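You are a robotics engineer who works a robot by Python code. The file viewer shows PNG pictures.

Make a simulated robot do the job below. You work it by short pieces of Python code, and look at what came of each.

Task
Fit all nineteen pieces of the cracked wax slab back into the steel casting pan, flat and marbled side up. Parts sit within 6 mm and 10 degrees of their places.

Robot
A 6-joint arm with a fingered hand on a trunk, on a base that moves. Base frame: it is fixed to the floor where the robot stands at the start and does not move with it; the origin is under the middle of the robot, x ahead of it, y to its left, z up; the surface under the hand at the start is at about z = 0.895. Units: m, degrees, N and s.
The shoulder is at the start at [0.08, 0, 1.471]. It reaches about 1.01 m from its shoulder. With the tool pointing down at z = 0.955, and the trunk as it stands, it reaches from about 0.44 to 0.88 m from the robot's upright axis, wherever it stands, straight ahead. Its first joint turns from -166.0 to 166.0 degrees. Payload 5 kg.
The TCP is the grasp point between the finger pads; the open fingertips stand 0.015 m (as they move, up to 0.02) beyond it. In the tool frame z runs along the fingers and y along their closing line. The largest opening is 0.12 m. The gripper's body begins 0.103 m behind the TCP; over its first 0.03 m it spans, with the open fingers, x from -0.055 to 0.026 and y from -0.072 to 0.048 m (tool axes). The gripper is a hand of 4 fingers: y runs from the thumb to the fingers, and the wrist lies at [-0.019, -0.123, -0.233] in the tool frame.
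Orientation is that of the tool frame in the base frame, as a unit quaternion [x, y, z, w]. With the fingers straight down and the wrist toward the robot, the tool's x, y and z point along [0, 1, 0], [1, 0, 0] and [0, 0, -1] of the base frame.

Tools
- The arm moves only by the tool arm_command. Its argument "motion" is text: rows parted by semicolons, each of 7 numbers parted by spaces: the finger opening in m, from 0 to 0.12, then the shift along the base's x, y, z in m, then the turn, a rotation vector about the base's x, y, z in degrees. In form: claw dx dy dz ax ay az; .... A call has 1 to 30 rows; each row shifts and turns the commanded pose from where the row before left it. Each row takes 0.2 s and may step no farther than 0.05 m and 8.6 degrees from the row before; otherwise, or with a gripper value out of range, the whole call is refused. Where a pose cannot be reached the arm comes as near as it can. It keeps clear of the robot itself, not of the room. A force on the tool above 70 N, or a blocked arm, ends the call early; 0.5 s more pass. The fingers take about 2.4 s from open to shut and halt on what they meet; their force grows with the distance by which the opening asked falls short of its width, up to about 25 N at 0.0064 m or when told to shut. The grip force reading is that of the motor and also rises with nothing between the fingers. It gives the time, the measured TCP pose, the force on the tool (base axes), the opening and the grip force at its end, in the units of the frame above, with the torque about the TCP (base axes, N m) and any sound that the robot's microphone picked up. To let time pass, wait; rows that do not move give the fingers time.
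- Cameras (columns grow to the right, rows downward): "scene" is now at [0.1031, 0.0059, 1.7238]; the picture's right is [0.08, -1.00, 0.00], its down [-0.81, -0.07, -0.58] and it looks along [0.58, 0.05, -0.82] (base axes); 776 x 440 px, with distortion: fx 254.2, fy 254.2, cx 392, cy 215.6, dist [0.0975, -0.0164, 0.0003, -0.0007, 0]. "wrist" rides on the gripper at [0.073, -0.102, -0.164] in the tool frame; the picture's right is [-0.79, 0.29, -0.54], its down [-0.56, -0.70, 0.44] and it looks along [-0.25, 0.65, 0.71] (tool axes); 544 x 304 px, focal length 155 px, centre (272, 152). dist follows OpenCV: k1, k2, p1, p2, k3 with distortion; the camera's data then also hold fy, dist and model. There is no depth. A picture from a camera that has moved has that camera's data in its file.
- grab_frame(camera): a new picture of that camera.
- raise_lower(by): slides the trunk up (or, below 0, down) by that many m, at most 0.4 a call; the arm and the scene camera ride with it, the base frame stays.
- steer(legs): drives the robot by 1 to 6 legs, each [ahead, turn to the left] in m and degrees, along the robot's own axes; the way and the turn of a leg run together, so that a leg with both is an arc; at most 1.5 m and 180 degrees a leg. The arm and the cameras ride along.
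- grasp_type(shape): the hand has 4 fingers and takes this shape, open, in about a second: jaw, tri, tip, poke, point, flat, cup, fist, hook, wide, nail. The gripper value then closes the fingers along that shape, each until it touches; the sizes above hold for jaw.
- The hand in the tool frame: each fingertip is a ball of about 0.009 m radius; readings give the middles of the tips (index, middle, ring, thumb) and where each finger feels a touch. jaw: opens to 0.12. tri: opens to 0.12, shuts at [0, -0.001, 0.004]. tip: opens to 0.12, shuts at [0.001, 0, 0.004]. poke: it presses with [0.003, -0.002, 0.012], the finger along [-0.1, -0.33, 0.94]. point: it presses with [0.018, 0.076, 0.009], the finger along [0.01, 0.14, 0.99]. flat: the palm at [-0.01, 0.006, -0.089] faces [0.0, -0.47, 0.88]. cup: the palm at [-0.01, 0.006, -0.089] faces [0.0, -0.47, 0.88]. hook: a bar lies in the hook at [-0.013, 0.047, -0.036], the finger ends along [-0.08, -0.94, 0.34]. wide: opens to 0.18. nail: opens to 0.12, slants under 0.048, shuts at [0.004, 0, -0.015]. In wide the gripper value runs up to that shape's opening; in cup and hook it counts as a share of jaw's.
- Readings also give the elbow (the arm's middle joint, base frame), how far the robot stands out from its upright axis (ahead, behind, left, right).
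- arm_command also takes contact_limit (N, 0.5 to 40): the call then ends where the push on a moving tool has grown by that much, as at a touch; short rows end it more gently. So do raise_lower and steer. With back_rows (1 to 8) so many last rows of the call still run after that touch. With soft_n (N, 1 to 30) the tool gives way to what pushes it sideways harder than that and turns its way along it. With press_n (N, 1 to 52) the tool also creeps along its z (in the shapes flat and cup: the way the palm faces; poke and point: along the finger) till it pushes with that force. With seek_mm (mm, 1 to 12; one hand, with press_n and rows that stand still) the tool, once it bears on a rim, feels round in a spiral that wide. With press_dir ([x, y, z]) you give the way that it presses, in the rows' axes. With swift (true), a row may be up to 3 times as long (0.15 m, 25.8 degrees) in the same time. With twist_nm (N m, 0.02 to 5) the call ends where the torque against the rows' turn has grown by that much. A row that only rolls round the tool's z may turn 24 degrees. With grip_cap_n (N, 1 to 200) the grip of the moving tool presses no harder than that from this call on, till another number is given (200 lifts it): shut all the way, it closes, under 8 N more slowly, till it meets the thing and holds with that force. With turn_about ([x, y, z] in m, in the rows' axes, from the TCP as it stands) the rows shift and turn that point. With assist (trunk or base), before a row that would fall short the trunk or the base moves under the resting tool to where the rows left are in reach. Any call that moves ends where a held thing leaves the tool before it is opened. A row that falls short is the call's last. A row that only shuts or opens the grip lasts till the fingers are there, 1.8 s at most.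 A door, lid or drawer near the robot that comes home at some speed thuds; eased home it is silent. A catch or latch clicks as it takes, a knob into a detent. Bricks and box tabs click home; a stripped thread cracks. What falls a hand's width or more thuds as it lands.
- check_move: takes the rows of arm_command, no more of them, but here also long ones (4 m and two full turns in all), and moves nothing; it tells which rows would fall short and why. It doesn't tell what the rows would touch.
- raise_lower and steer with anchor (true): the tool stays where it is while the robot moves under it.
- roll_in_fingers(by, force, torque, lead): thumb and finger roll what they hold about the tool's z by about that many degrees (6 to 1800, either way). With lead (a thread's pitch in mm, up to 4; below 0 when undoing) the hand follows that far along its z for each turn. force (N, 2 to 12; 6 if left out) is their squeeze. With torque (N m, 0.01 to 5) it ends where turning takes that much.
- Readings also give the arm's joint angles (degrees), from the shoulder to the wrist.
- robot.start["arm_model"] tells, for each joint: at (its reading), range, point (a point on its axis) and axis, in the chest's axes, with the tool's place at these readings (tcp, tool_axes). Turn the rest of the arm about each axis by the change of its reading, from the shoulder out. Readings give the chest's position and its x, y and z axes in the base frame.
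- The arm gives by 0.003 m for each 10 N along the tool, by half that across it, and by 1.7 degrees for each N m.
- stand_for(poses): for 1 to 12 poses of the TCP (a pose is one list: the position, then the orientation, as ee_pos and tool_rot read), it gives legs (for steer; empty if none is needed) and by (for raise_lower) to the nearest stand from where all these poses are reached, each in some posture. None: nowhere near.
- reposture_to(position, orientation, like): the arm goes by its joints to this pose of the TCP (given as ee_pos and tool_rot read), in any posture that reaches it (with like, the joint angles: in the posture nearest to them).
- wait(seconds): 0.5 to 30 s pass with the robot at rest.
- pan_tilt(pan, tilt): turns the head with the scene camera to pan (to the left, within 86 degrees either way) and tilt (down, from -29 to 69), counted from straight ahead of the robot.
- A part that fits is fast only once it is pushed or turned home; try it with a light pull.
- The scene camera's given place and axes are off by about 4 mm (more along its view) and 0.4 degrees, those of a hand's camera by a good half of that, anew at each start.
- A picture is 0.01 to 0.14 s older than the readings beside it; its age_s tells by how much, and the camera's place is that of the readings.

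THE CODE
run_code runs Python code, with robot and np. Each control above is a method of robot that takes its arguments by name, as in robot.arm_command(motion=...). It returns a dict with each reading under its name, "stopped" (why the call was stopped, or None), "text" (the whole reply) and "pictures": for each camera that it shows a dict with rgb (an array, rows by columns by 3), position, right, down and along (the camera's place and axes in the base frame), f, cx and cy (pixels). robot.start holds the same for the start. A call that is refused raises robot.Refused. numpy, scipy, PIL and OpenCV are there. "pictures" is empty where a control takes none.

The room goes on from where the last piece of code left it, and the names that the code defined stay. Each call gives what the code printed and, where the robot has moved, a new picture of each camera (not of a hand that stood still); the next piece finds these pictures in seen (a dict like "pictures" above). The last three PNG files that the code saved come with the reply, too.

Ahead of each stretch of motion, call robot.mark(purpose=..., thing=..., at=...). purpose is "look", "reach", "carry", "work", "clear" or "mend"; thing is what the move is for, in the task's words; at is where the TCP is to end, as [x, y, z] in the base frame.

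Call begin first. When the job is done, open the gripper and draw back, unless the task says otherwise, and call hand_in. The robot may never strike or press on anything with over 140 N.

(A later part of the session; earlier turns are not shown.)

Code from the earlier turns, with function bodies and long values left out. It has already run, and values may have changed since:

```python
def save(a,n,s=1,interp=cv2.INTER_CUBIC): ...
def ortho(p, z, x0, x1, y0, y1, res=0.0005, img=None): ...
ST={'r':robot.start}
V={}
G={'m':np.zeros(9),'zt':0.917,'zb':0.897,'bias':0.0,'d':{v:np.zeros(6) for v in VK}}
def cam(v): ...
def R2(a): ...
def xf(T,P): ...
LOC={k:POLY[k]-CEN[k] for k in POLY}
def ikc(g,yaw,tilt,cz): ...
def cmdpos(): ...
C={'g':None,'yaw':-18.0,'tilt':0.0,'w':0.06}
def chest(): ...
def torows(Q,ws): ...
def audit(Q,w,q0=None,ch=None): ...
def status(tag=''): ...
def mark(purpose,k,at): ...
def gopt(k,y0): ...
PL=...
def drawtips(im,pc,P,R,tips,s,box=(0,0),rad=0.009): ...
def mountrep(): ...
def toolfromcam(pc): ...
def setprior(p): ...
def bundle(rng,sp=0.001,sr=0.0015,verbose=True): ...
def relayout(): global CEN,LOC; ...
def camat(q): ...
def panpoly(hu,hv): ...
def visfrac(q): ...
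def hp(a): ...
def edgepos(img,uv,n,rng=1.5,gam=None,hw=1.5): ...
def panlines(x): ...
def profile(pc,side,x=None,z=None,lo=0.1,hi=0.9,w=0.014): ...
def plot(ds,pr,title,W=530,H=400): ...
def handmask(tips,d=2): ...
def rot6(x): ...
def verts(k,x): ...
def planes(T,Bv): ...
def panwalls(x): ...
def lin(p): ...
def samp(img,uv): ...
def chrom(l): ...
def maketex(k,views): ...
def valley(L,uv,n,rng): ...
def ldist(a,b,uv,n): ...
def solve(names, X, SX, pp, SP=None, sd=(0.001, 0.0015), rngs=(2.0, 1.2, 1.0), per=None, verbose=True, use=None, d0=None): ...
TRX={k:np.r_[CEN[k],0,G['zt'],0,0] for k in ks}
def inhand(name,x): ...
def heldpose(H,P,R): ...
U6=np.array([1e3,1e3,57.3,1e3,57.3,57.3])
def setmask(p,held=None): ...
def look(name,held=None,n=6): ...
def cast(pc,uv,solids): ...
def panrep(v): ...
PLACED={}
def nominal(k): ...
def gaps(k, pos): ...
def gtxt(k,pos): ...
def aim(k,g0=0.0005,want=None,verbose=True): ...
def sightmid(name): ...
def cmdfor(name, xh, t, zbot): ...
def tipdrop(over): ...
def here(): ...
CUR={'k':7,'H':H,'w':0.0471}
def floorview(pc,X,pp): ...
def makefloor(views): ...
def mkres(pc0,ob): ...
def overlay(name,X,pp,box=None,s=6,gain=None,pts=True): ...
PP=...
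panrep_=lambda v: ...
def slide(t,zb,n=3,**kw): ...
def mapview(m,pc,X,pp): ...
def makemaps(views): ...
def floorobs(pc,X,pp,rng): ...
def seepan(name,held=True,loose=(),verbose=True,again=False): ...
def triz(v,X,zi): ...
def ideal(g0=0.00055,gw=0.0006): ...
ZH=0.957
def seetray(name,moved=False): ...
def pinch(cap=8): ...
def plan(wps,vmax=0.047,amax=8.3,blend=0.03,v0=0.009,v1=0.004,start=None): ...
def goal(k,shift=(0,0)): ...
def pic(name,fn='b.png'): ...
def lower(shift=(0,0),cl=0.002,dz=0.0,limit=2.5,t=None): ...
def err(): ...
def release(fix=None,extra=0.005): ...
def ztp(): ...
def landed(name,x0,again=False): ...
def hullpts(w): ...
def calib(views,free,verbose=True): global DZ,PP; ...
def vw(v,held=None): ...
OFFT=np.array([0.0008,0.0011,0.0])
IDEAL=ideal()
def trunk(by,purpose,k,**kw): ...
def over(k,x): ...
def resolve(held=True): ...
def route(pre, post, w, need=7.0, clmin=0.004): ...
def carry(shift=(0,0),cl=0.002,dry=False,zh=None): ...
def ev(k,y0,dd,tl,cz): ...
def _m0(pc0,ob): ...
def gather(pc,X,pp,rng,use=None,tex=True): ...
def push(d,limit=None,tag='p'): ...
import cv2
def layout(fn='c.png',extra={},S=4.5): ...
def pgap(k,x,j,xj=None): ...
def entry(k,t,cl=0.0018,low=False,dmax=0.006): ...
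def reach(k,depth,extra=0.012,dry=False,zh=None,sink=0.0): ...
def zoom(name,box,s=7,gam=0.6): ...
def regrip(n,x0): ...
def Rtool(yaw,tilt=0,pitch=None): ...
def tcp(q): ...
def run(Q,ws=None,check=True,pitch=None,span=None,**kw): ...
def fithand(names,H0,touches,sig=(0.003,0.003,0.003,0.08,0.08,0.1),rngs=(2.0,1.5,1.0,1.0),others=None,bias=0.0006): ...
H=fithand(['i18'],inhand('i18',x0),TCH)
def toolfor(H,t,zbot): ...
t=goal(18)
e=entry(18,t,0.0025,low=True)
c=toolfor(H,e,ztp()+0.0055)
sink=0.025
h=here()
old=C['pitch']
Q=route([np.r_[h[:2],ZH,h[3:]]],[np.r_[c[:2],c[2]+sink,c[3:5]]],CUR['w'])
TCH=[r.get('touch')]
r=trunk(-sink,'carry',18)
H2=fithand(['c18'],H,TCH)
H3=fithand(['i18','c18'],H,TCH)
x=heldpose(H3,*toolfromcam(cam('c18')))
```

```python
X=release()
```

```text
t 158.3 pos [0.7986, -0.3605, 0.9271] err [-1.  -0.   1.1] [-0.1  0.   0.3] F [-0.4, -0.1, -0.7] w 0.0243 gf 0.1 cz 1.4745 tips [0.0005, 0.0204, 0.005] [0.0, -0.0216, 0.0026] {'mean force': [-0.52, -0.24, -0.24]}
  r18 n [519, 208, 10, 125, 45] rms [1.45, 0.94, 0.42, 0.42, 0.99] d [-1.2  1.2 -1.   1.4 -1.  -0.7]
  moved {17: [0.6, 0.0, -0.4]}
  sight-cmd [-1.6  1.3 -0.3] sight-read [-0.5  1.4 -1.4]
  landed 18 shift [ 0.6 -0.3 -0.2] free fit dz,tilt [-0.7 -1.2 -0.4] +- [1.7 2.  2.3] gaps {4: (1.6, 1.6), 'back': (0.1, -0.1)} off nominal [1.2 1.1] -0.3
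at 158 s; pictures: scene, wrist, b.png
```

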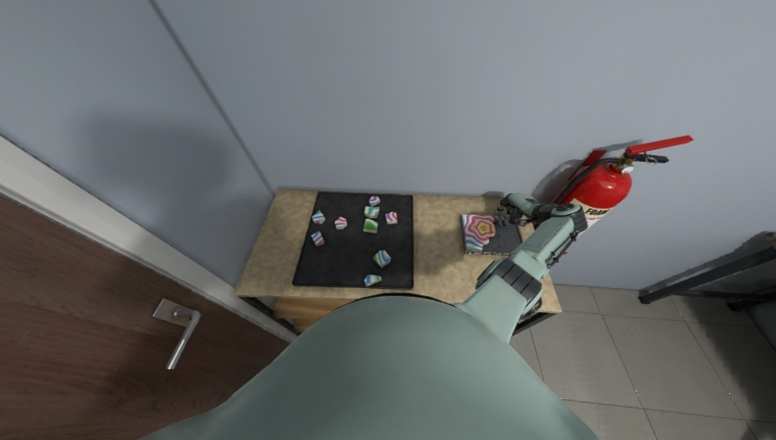

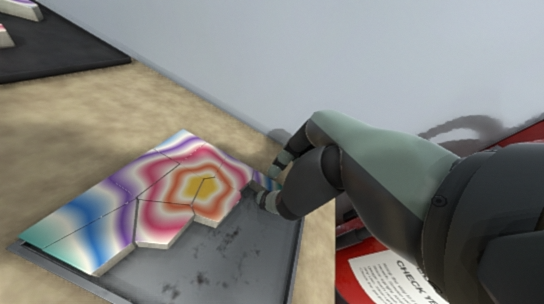

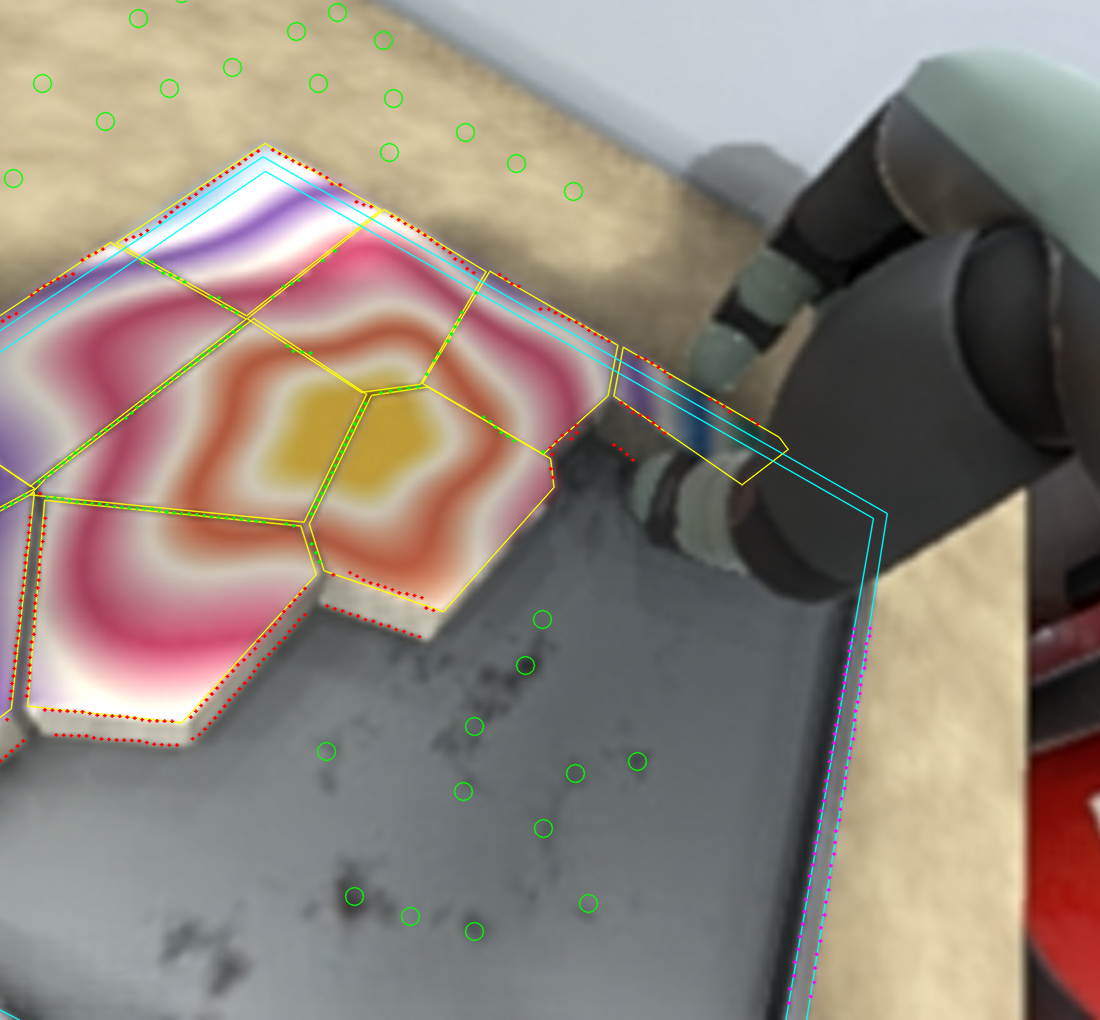

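```python
ims=[]
for n in ('2','o19','o8'):
    o=ortho(cam(n),0.909,0.45,0.93,-0.06,0.42,0.0009,V[n]['rgb']); o=((o.clip(0,255)/255)**0.55*255).astype(np.uint8).copy(); T=lambda P:np.c_[(0.42-np.atleast_2d(P)[:,1])/0.0009,(0.93-np.atleast_2d(P)[:,0])/0.0009]
    for k in TRX:
        cv2.polylines(o,[np.round(T(xf(TRX[k][:3],LOC[k]))).astype(np.int32)],True,(255,255,0),1,cv2.LINE_AA); g=gopt(k,PL[k][0]); a=xf(TRX[k][:3],g['c']); u=np.array([np.cos(np.radians(PL[k][0])),np.sin(np.radians(PL[k][0]))])
        cv2.putText(o,str(k),tuple(T(a)[0].astype(int).tolist()),0,0.5,(255,0,0),2)
        for s in (1,-1): cv2.circle(o,tuple(T(a+s*u*(g['w']/2+0.006+0.009))[0].astype(int).tolist()),10,(0,255,0) if s>0 else (0,200,255),1,cv2.LINE_AA)
    ims.append(o)
save(np.hstack(ims),'a.png')
```

```text
at 158 s; pictures: a.png
```

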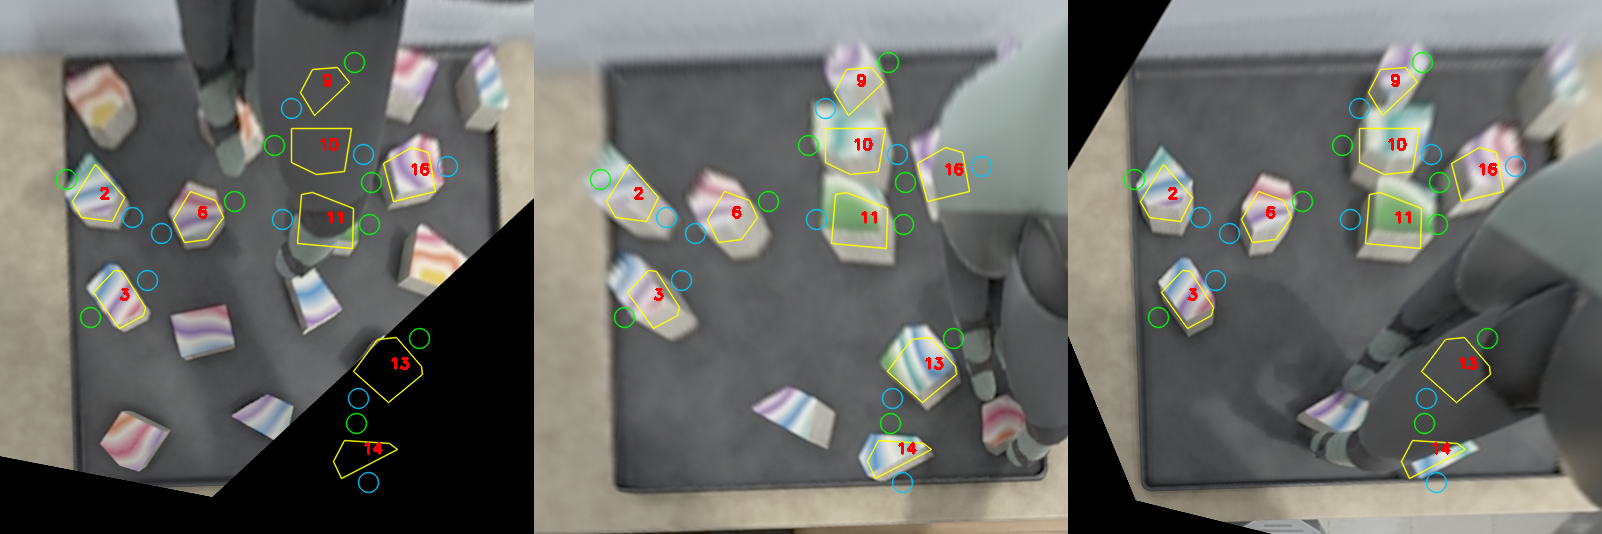

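```python
def reach(k,depth,extra=0.012,dry=False,zh=None,sink=0.0,pitch=0.0,off=0.0):
    y0,tl=PL[k]; g=gopt(k,y0); u=np.array([np.cos(np.radians(y0)),np.sin(np.radians(y0))]); a=xf(TRX[k][:3],g['c'])+OFFT[:2]+off*u; z=G['zt']-depth; h=here(); w=g['w']+extra; zh=zh or ZH
    old=C['pitch']; C['pitch']=pitch
    try: Q=route([np.r_[h[:2],ZH,h[3:]]] if h[2]<ZH-0.004 else [],[np.r_[a,zh,y0,tl],np.r_[a,z+sink,y0,tl]],w)
    finally: C['pitch']=old
    ws=np.where(np.arange(len(Q)-1)<3,C['w'],w if abs(w-C['w'])>0.0031 else C['w']); sp=(2,len(Q)-4)
    Q6=np.c_[Q,np.interp(np.arange(len(Q)),sp,[old,pitch])]; au=audit(Q6,w); rows=np.array(torows(Q6,ws))
    print('reach',k,'g',round(g['ang']),round(g['w']*1e3),'open',ws[-1].round(4),'mg',au['mg'],'cl',au['cl'],'max turn',np.linalg.norm(rows[:,4:],axis=1).max().round(2))
    if dry: return Q6
    assert au['mg']>1
    CUR.clear(); CUR.update(k=k,g=g,w=g['w'],depth=depth,off=off*u); mark('reach',k,tcp(Q6[-1])[0]-[0,0,sink]); r=run(Q,ws,pitch=pitch,span=sp); status()
    if sink: r=trunk(-sink,'reach',k)
    return r
def pinch(cap=8):
    k=CUR['k']; n='o%d'%k; X=seetray(n); d=np.r_[xf(TRX[k][:3],CUR['g']['c'])+CUR.get('off',0),G['zt']-CUR['depth']]-sightmid(n); print('  correct',(d*1e3).round(1))
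    assert np.abs(d).max()<0.005 and not any(ST['r'].get('touch') or [])
    h=here(); c=h.copy(); c[:3]+=d; mark('reach',k,tcp(c)[0])
    if np.abs(d).max()>0.0007: r=run(np.array([h,c,c]),ws=[C['w'],0.0],grip_cap_n=cap)
    else: r=run(np.array([h,h]),ws=0.0,grip_cap_n=cap)
    status(); n='g%d'%k; X=seetray(n,True); CUR['H']=inhand(n,X[k]); CUR['x']=X[k]; CUR['view']=n
    Rt=Rtool(0,C['tilt']); tips=ST['r']['fingertips']; print('  in hand',(CUR['H'][0]*1e3).round(1),'depth index, thumb',[round(float((Rt@(CUR['H'][0]-np.array(tips[i])))[2])*1e3,1) for i in (0,3)])
    save(overlay(n,X,None,(220,130,330,240),7),'a.png'); CUR['tray']=TRX.pop(k); return X
old=C['pitch']; C['pitch']=-3.0
for cz in (1.4745,1.50,1.51): print(cz,ev(3,123,-130,0,cz))
C['pitch']=old
r=trunk(0.031,'clear',18)
Q=reach(3,0.0017,pitch=-3.0,dry=True)
```

```text
1.4745 13/8 42/44 cl 92 84
1.5 16/11 38/43 cl 92 84
1.51 18/13 37/42 cl 92 84
trunk 0.0293 None
 t 159.3 pos [0.7999, -0.3606, 0.9569] err [-0.  -0.6 -0.6] [-0.   0.1  0.4] F [-0.3, -0.1, -0.4] w 0.0253 gf 0.0 cz 1.5038 tips [0.0005, 0.0204, 0.005] [0.0, -0.0216, 0.0026] {}
  route (0, 0) {'n': 20.0, 'mg': 8.4, 'at': 0.0, 'cl': 65.7, 'clat': 0.0, 'dq': 6.3}
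reach 3 g 4 31 open 0.0432 mg 11.3 cl 68.0 max turn 7.63
at 159 s; pictures: scene, wrist
```

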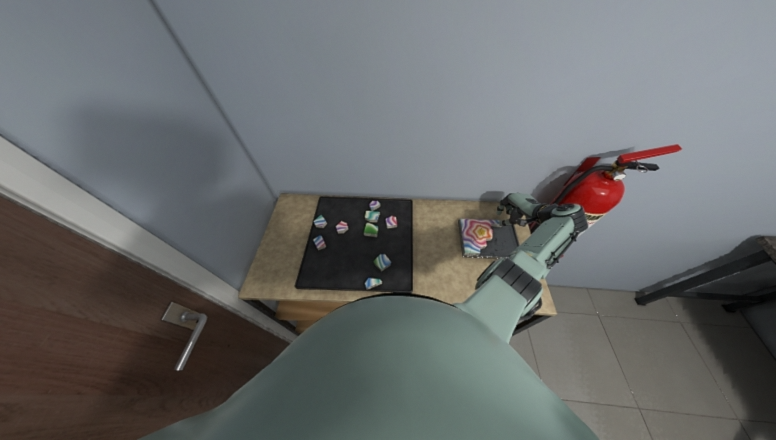

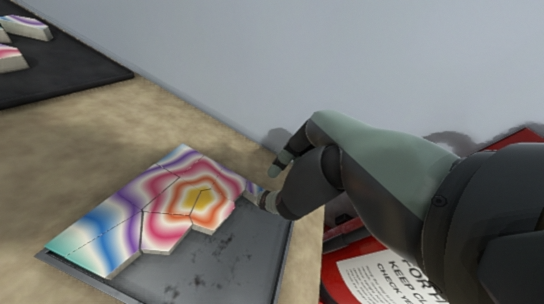

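```python
X=seepan('u18',held=False,loose=[18]); print(gtxt(18,PLACED)); pic('u18')
r=reach(3,0.0017,pitch=-3.0); X=pinch()
```

```text
u18 n [507, 190, 12, 138, 50] rms [1.35, 0.86, 0.44, 0.38, 1.7] d [-2.5  1.2 -1.6 -1.8 -0.8 -0.7]
  sight-cmd [-2.4  0.5 -1.8] sight-read [-2.3  1.1 -1.2]
{4: (1.6, 1.6), 'back': (0.3, 0.1)}
  route (0, 0) {'n': 20.0, 'mg': 8.4, 'at': 0.0, 'cl': 65.7, 'clat': 0.0, 'dq': 6.3}
reach 3 g 4 31 open 0.0432 mg 11.3 cl 68.0 max turn 7.63
 t 163.9 pos [0.6613, 0.3132, 0.9183] err [-0.3 -0.2 -2. ] [ 0.  -0.1  0.2] F [-0.7, 1.4, 0.4] w 0.0435 gf 0.0 cz 1.5041 tips [-0.0004, 0.0295, 0.005] [0.0, -0.0323, 0.0028] {}
  o3 n [211, 0, 3, 0, 0] rms [1.08, 0, 0.42, 0, 0] d [ 1.6 -1.8 -0.7 -0.4  0.6 -2.8]
  sight-cmd [ 1.7 -2.  -1.8] sight-read [ 2.  -1.8  0.2]
  correct [-2.5  0.9  1.8]
 t 165.6 pos [0.6593, 0.3141, 0.9213] err [ 0.1 -0.2 -0.8] [ 0.  -0.1  0.2] F [0.2, -0.4, -0.5] w 0.0274 gf 8.3 cz 1.5041 tips [0.0008, 0.0208, 0.005] [0.0005, -0.025, 0.0033] {'touch': [[0.0004, 0.0143, 0.0041], None, None, [0.0002, -0.0175, 0.0044]]}
  g3 n [200, 0, 3, 0, 0] rms [1.12, 0, 0.42, 0, 0] d [ 1.1 -2.  -0.9 -0.7 -0.6 -1.4]
  sight-cmd [ 1.5 -2.2 -1.4] sight-read [ 1.3 -2.  -0.6]
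  piece moved [-0.21 -0.06  0.79] +- [0.27 0.22 0.46]
  in hand [-0.1 -0.1  2.7] depth index, thumb [1.2, 1.9]
at 166 s; pictures: scene, wrist, b.png, a.png
```

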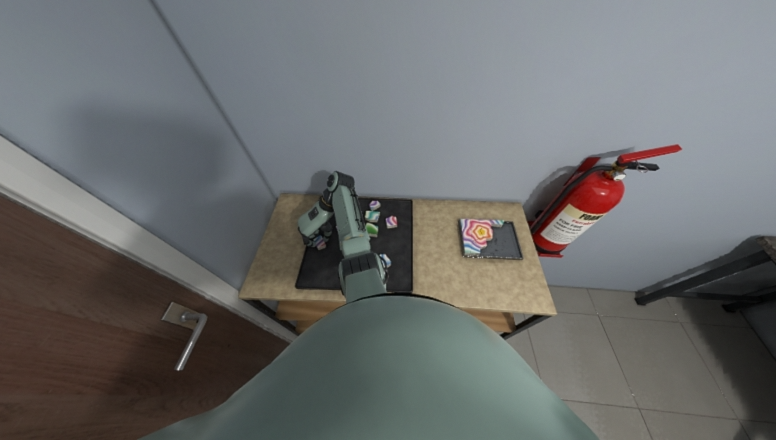

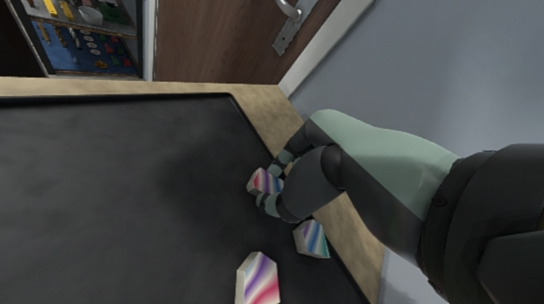

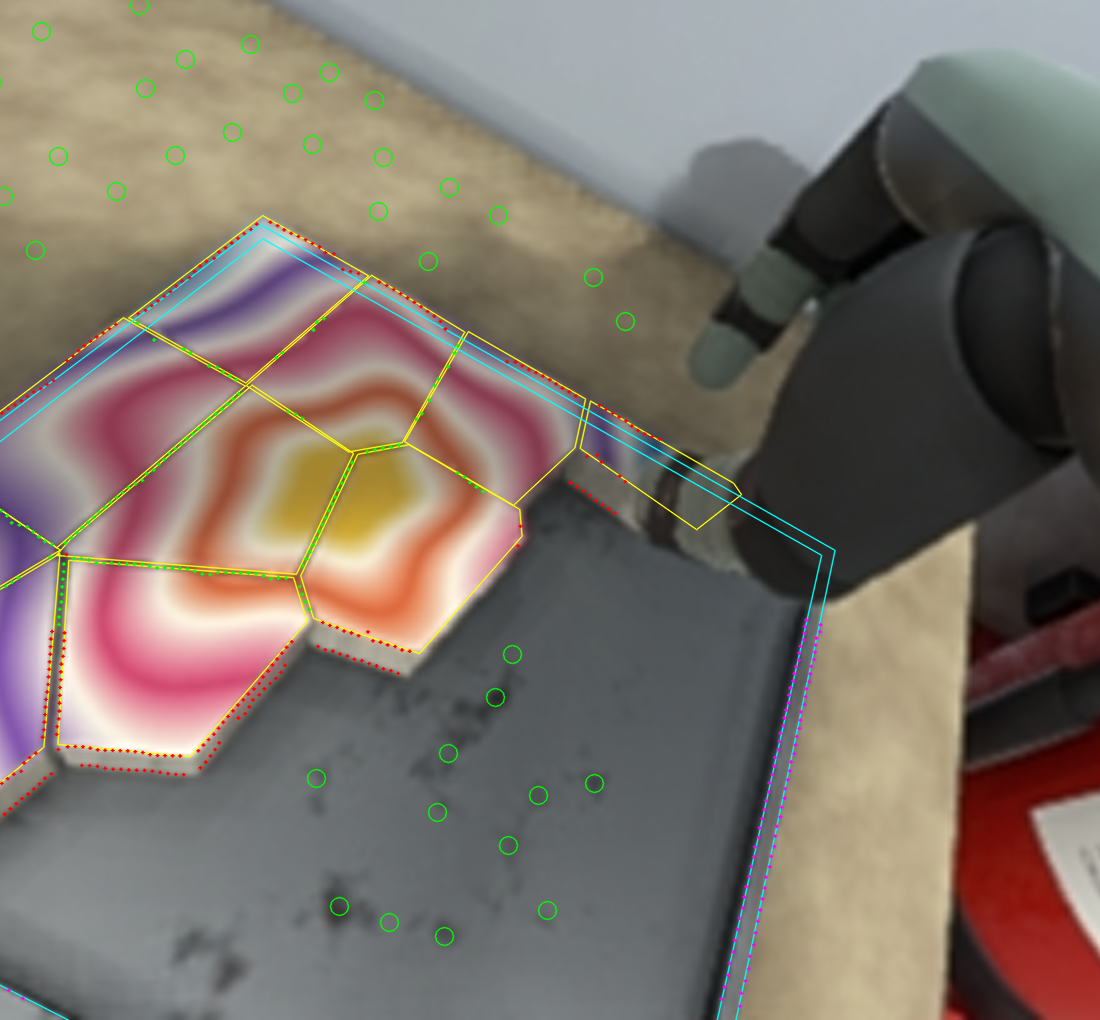

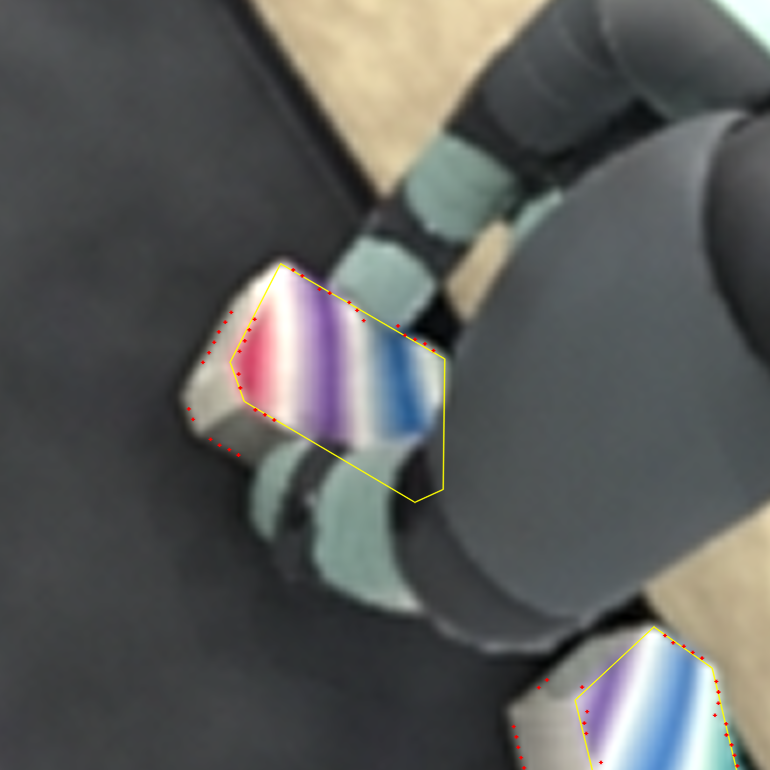

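```python
CUR['turn']=-130; OFFP=np.array([0.0016,-0.0008,0.0006])
Q=carry(dry=True)
if audit(Q,CUR['w'])['mg']>2: X=carry()
```

```text
entry [-0.9 -3.7] {4: (4.7, 5.6), 1: (2.0, 2.0), 18: (2.0, 2.0)} {}
  release underside 0.9162 {'index': {'rim', 18}}
  route (0, 0) {'n': 21.0, 'mg': 11.9, 'at': 3.0, 'cl': 79.4, 'clat': 21.0, 'dq': 5.9}
carry 3 [ 0.7748 -0.359   0.9434 -7.8066  0.    ]
entry [-0.9 -3.7] {4: (4.7, 5.6), 1: (2.0, 2.0), 18: (2.0, 2.0)} {}
  release underside 0.9162 {'index': {'rim', 18}}
  route (0, 0) {'n': 21.0, 'mg': 11.9, 'at': 3.0, 'cl': 79.4, 'clat': 21.0, 'dq': 5.9}
carry 3 [ 0.7748 -0.359   0.9434 -7.8066  0.    ]
 t 170.3 pos [0.7745, -0.3581, 0.9466] err [-0.1  0.9 -0.7] [-0.1  0.1  0.2] F [-0.5, -1.1, -0.4] w 0.0267 gf 8.2 cz 1.5041 tips [0.0008, 0.0208, 0.005] [0.0001, -0.024, 0.0028] {'touch': [[0.0011, 0.015, 0.0043], None, None, [0.0002, -0.0165, 0.0042]]}
  c3 n [249, 193, 9, 183, 48] rms [1.27, 0.96, 0.5, 0.63, 1.52] d [-1.7  1.8 -1.  -1.1  2.   0.6]
  slip [ 0.2  -0.13 -0.14  0.04 -0.46 -0.13] tilt [-0.5  0. ] under 0.9252
  gaps {4: (3.7, 4.5), 1: (0.8, 0.8), 18: (2.4, 2.4)}
  sight-cmd [-2.   2.1 -1.5] sight-read [-1.9  1.2 -0.7]
at 170 s; pictures: scene, wrist, b.png
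```

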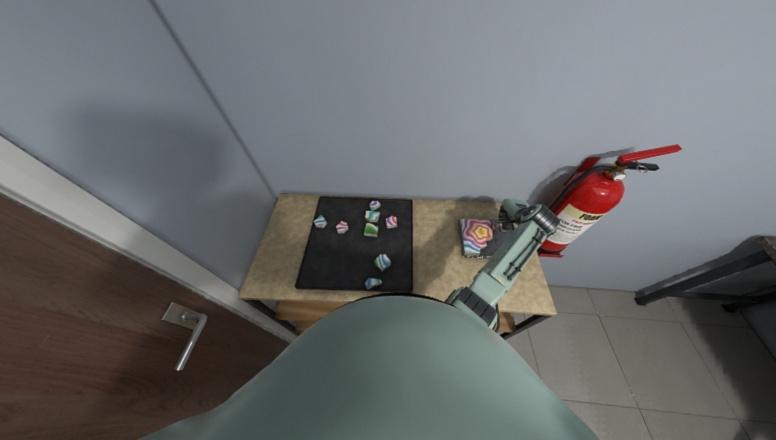

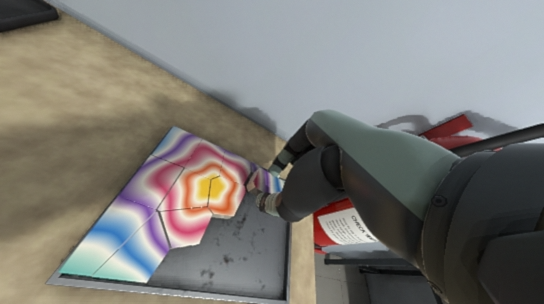

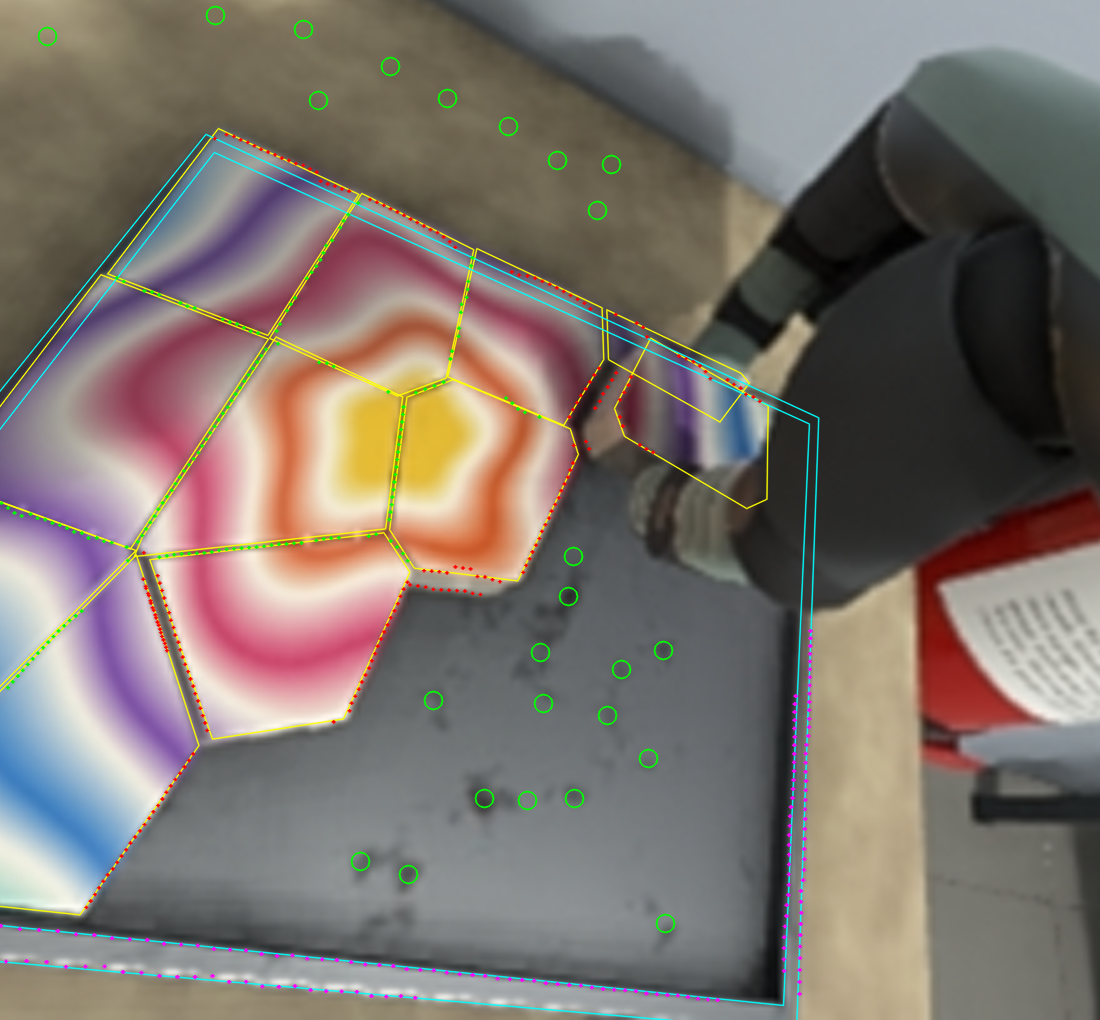

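```python
X=lower(shift=(0.0004,0),dz=0.0008); resolve()
```

```text
entry [-1.3 -3.7] {4: (4.8, 5.6), 1: (2.0, 2.0), 18: (2.0, 2.0)} {}
  underside 0.9171 {'index': {'rim', 18}} gaps at goal {4: (0.9, 1.7), 1: (-0.2, -0.2), 18: (0.9, 0.9)}
 t 171.6 pos [0.776, -0.3575, 0.9389] err [-0.3 -1.  -0.3] [-0.1  0.1  0. ] F [0.5, 0.7, -1.0] w 0.0267 gf 7.6 cz 1.5041 tips [0.0008, 0.0208, 0.005] [0.0001, -0.024, 0.0028] {'touch': [[0.001, 0.0148, 0.005], None, None, [0.0001, -0.0163, 0.0038]]}
  s3 n [260, 210, 9, 155, 46] rms [1.21, 0.9, 0.51, 0.73, 1.46] d [-1.4  1.6 -0.9 -0.1  0.8  0.2]
  moved {19: [-0.0, -0.2, 0.5]}
  slip [ 0.08 -0.08 -0.09  0.02 -0.3  -0.05] tilt [-0.6 -0. ] under 0.9175
  gaps {4: (1.7, 2.4), 1: (0.7, 0.7), 18: (0.5, 0.4)}
  sight-cmd [-1.7  1.1 -1.1] sight-read [-1.4  2.2 -0.8]
  to go x,y,turn,z [-0.4  1.   0.1 -0.4]
  pushed by contact {17: [-0.7, 0.0, 0.5]}
at 172 s; pictures: scene, wrist, b.png
```

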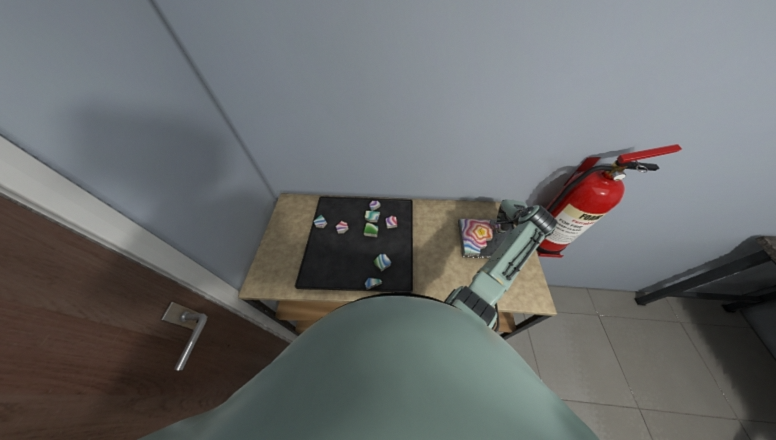

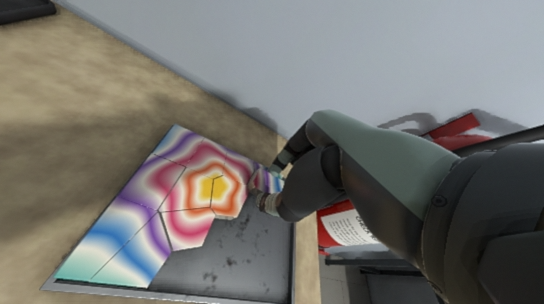

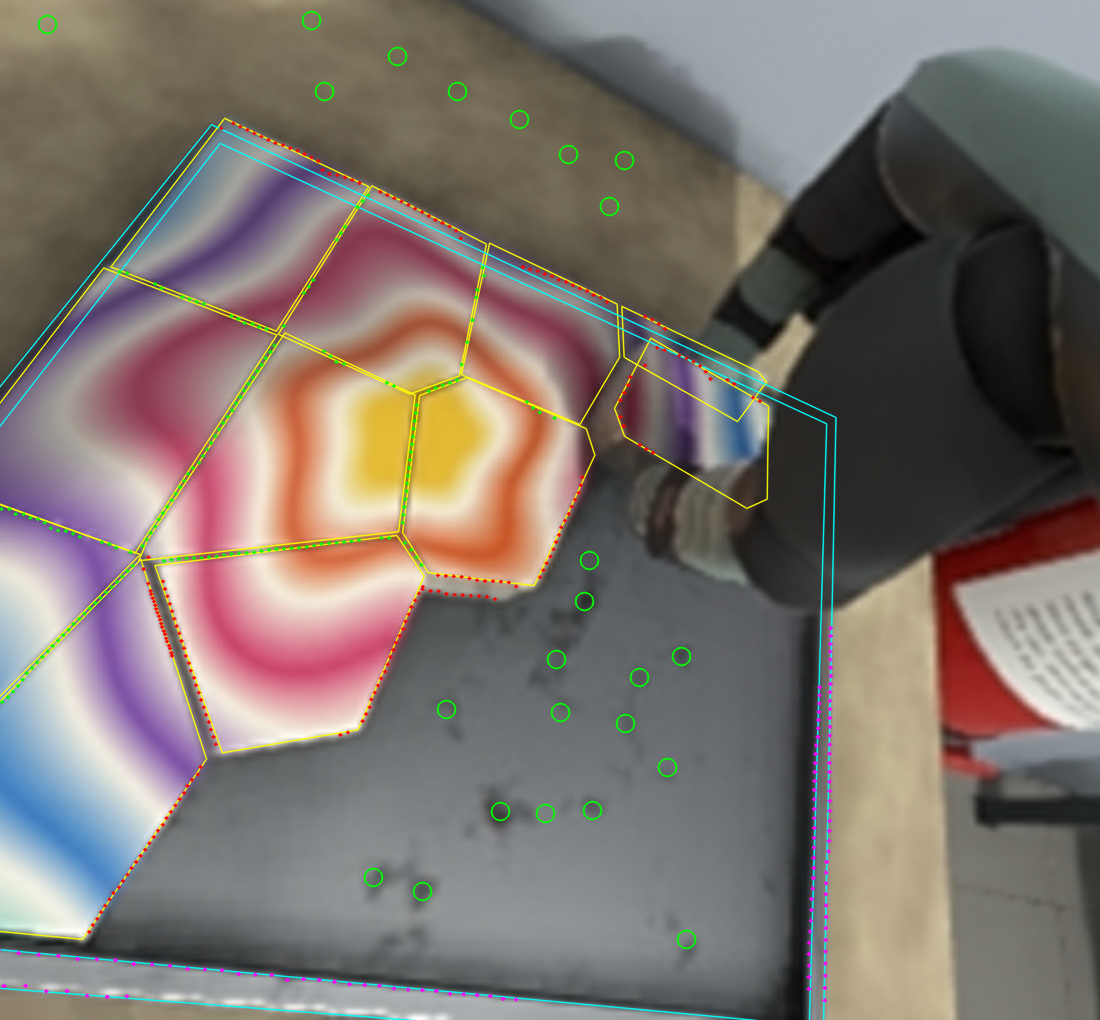

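```python
X=release(fix=(0,0.8,0,0))
```

```text
t 173.9 pos [0.7756, -0.3571, 0.9387] err [-0.7 -1.4 -0.5] [-0.1  0.1  0.1] F [0.1, -0.2, 0.4] w 0.0353 gf 0.0 cz 1.5041 tips [0.0011, 0.0271, 0.005] [-0.0003, -0.0285, 0.0026] {'mean force': [0.11, 0.15, -0.19]}
  r3 n [290, 226, 11, 169, 45] rms [1.09, 1.04, 0.49, 0.6, 1.43] d [-1.6  1.4 -1.   0.4  1.  -0.4]
  moved {17: [0.6, -0.1, -0.5], 1: [-0.6, 0.7, 0.1], 3: [0.1, 0.5, 0.0]}
  sight-cmd [-2.1  0.7 -1.4] sight-read [-1.4  2.1 -0.8]
  landed 3 shift [ 0.6 -1.1 -0.5] free fit dz,tilt [-0.4 -0.3 -1.7] +- [1.9 1.2 1.9] gaps {4: (1.9, 2.4), 1: (2.3, 2.3), 18: (0.0, -0.3)} off nominal [ 2.1 -0. ] -0.7
at 174 s; pictures: scene, wrist, b.png
```

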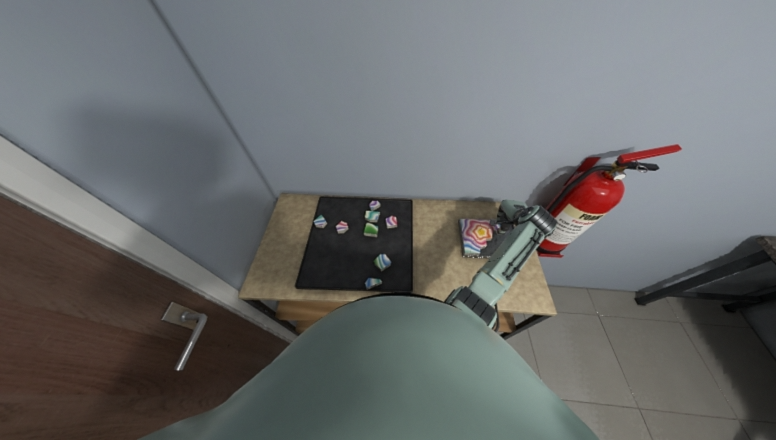

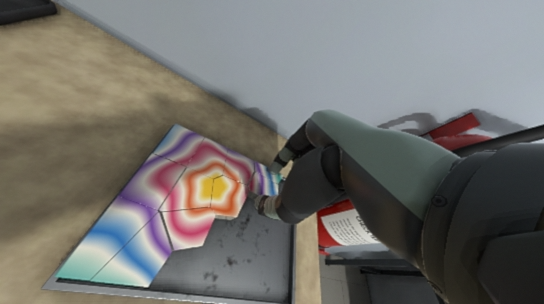

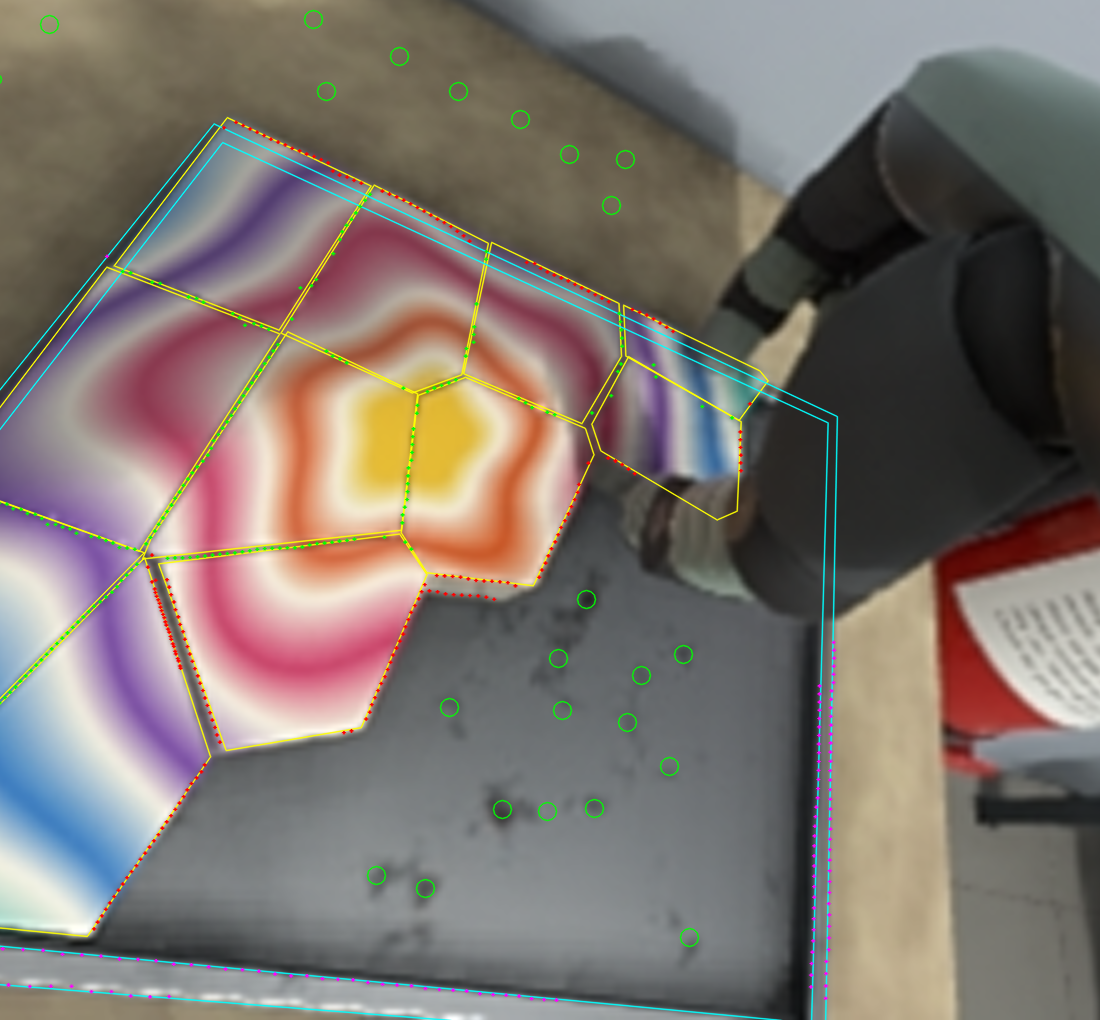

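```python
print(gopt(16,102)); print(ev(16,102,-200,0,chest()[2]))
r=reach(16,0.0018,pitch=0.0); X=pinch()
```

```text
{'phi': 102, 's': np.float64(0.0), 'ang': np.float64(3.265188564578738), 'off': np.float64(0.00040613750183217997), 'vd': np.float64(0.013901544167636153), 'c': array([-6.61649182e-05,  3.11281466e-04]), 'w': np.float64(0.04018043091681872), 'e': (0, 2), 'cost': np.float64(3.8743948173270084)}
11/12 31/27 cl 32 66
  route (0, 0) {'n': 18.0, 'mg': 12.8, 'at': 15.0, 'cl': 34.1, 'clat': 17.0, 'dq': 6.1}
reach 16 g 3 40 open 0.0522 mg 12.8 cl 34.1 max turn 8.3
 t 177.9 pos [0.7744, 0.0527, 0.9178] err [ 0.4 -0.  -2.4] [-0.2 -0.1  0.1] F [-0.3, -0.3, 0.2] w 0.0495 gf 0.1 cz 1.5041 tips [0.0002, 0.0353, 0.0048] [0.0004, -0.0354, 0.0032] {}
  o16 n [323, 0, 6, 0, 0] rms [0.92, 0, 0.47, 0, 0] d [-0.4 -3.  -0.5  0.2  1.  -2.1]
  sight-cmd [-0.1 -3.1 -1.7] sight-read [-0.5 -3.1  0.7]
  correct [-0.7  2.   1.7]
 t 179.2 pos [0.7749, 0.0549, 0.9203] err [ 1.6  0.2 -1.7] [-0.2 -0.3 -0.1] F [-0.6, -0.8, -0.1] w 0.0368 gf 8.5 cz 1.5041 tips [0.0012, 0.0247, 0.0053] [-0.0004, -0.0288, 0.0033] {'touch': [[-0.0001, 0.019, 0.0055], None, None, [0.0003, -0.0222, 0.0028]]}
  g16 n [324, 0, 6, 0, 0] rms [0.96, 0, 0.48, 0, 0] d [-0.3 -2.9 -0.8 -0.3  1.2 -0.6]
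  sight-cmd [ 0.3 -2.9 -1.7] sight-read [-1.3 -3.1 -0. ]
  piece moved [ 0.37 -0.31  0.63] +- [0.24 0.17 0.39]
  in hand [ 0.2 -0.8  2.2] depth index, thumb [3.1, 1.1]
at 179 s; pictures: scene, wrist, a.png
```

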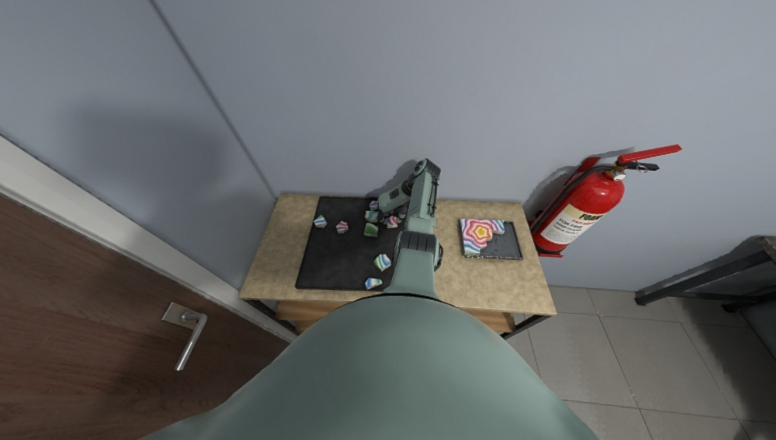

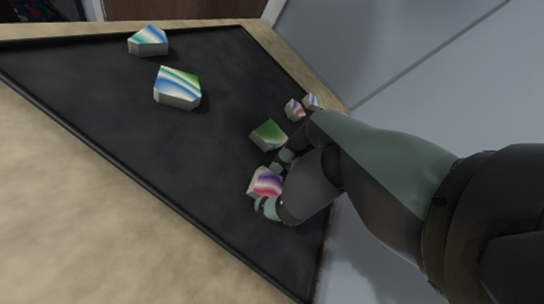

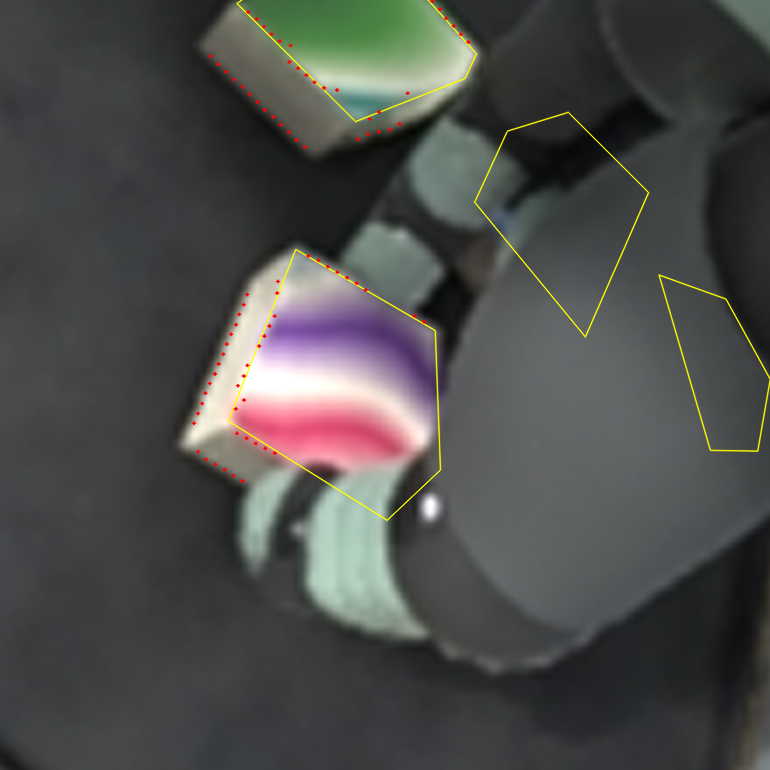

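```python
CUR['turn']=-200; OFFP=np.array([0.0008,-0.0015,0.0014])
Q=carry(shift=(0.0003,0.0005),dry=True)
if audit(Q,CUR['w'])['mg']>2: X=carry(shift=(0.0003,0.0005))
```

```text
entry [-0.3 -1.9] {1: (2.2, 2.0), 3: (2.0, 2.4)} {}
  release underside 0.9174 {'thumb': {1}}
  route (0, 0) {'n': 29.0, 'mg': 12.9, 'at': 2.0, 'cl': 34.7, 'clat': 0.0, 'dq': 8.4}
carry 16 [  0.7386  -0.3542   0.9437 -98.5485   0.    ]
entry [-0.3 -1.9] {1: (2.2, 2.0), 3: (2.0, 2.4)} {}
  release underside 0.9174 {'thumb': {1}}
  route (0, 0) {'n': 29.0, 'mg': 12.9, 'at': 2.0, 'cl': 34.7, 'clat': 0.0, 'dq': 8.4}
carry 16 [  0.7386  -0.3542   0.9437 -98.5485   0.    ]
 t 185.5 pos [0.7398, -0.354, 0.9475] err [ 1.2  0.2 -0.2] [0.  0.  0.2] F [0.7, -0.7, -0.8] w 0.0354 gf 7.9 cz 1.5041 tips [0.0012, 0.0247, 0.0053] [-0.0004, -0.0288, 0.0033] {'touch': [[-0.0008, 0.0189, 0.0043], None, None, [0.0002, -0.0208, 0.0029]]}
  c16 n [56, 247, 10, 128, 11] rms [2.28, 0.8, 0.47, 0.42, 3.58] d [ 0.2  2.  -0.6  0.8  2.8 -1.4]
  moved {3: [0.1, 0.0, -0.3]}
  slip [-0.13 -0.11 -0.1   0.03  0.2  -0.29] tilt [-0.  -0.2] under 0.927
  gaps {1: (1.2, 1.1), 3: (1.1, 1.8)}
  sight-cmd [ 0.2  2.3 -0.5] sight-read [-1.   2.1 -0.3]
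at 185 s; pictures: scene, wrist, b.png
```

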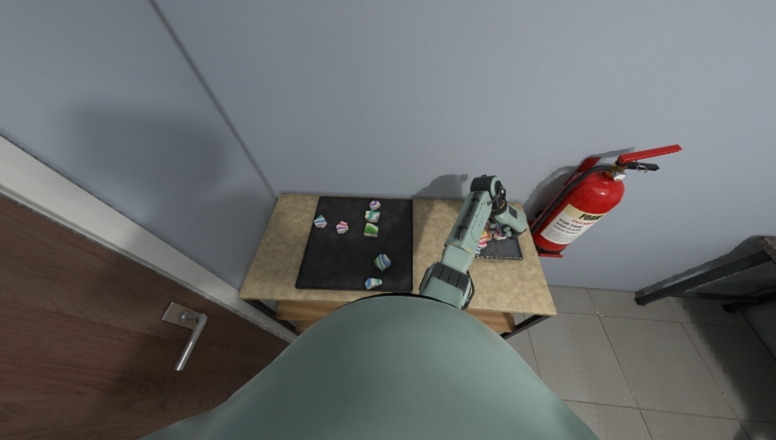

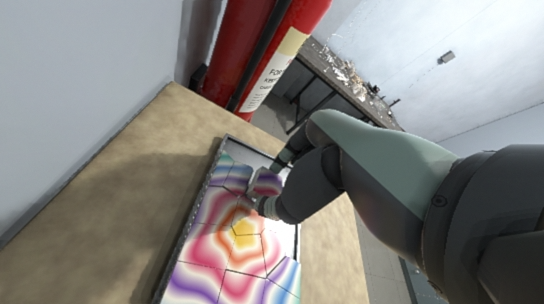

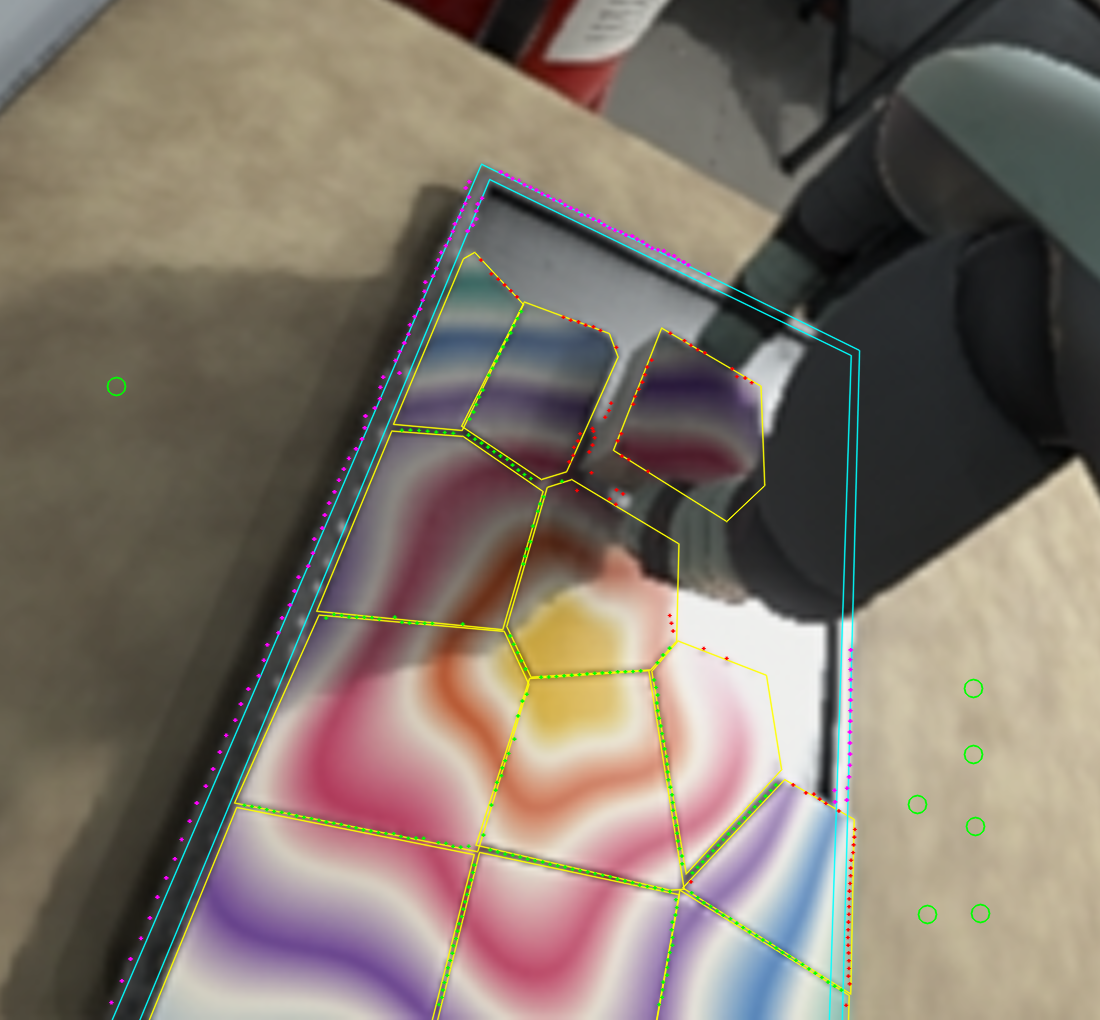

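```python
X=lower(shift=(0.001,0.0006),dz=0.0007); resolve()
```

```text
entry [-1. -2.] {1: (2.2, 2.0), 3: (2.0, 2.6)} {}
  underside 0.9182 {'thumb': {1}} gaps at goal {1: (0.1, -0.2), 3: (1.2, 1.8)}
 t 186.7 pos [0.7399, -0.3531, 0.9382] err [ 1.3 -0.2 -0.8] [-0.  -0.1  0.4] F [-0.2, -0.7, -0.9] w 0.0354 gf 7.6 cz 1.5041 tips [0.0012, 0.0247, 0.0053] [-0.0004, -0.0288, 0.0033] {'touch': [[0.0, 0.0194, 0.0047], None, None, [-0.0011, -0.0212, 0.003]]}
  s16 n [54, 250, 10, 131, 11] rms [1.9, 0.7, 0.48, 0.69, 2.33] d [ 0.2  1.2 -0.3 -0.5  2.  -2.3]
  moved {19: [-0.4, 0.0, -0.3], 3: [-0.5, -0.1, -0.3]}
  slip [-0.05 -0.04 -0.12 -0.01  0.29 -0.13] tilt [ 0.1 -0.3] under 0.9183
  gaps {1: (1.1, 0.8), 3: (0.5, 1.3)}
  sight-cmd [ 0.3  1.2 -0.5] sight-read [-1.   1.4  0.3]
  to go x,y,turn,z [-0.1  1.1 -0.  -0. ]
  pushed by contact {17: [-0.4, 0.0, 0.2]}
at 187 s; pictures: scene, wrist, b.png
```

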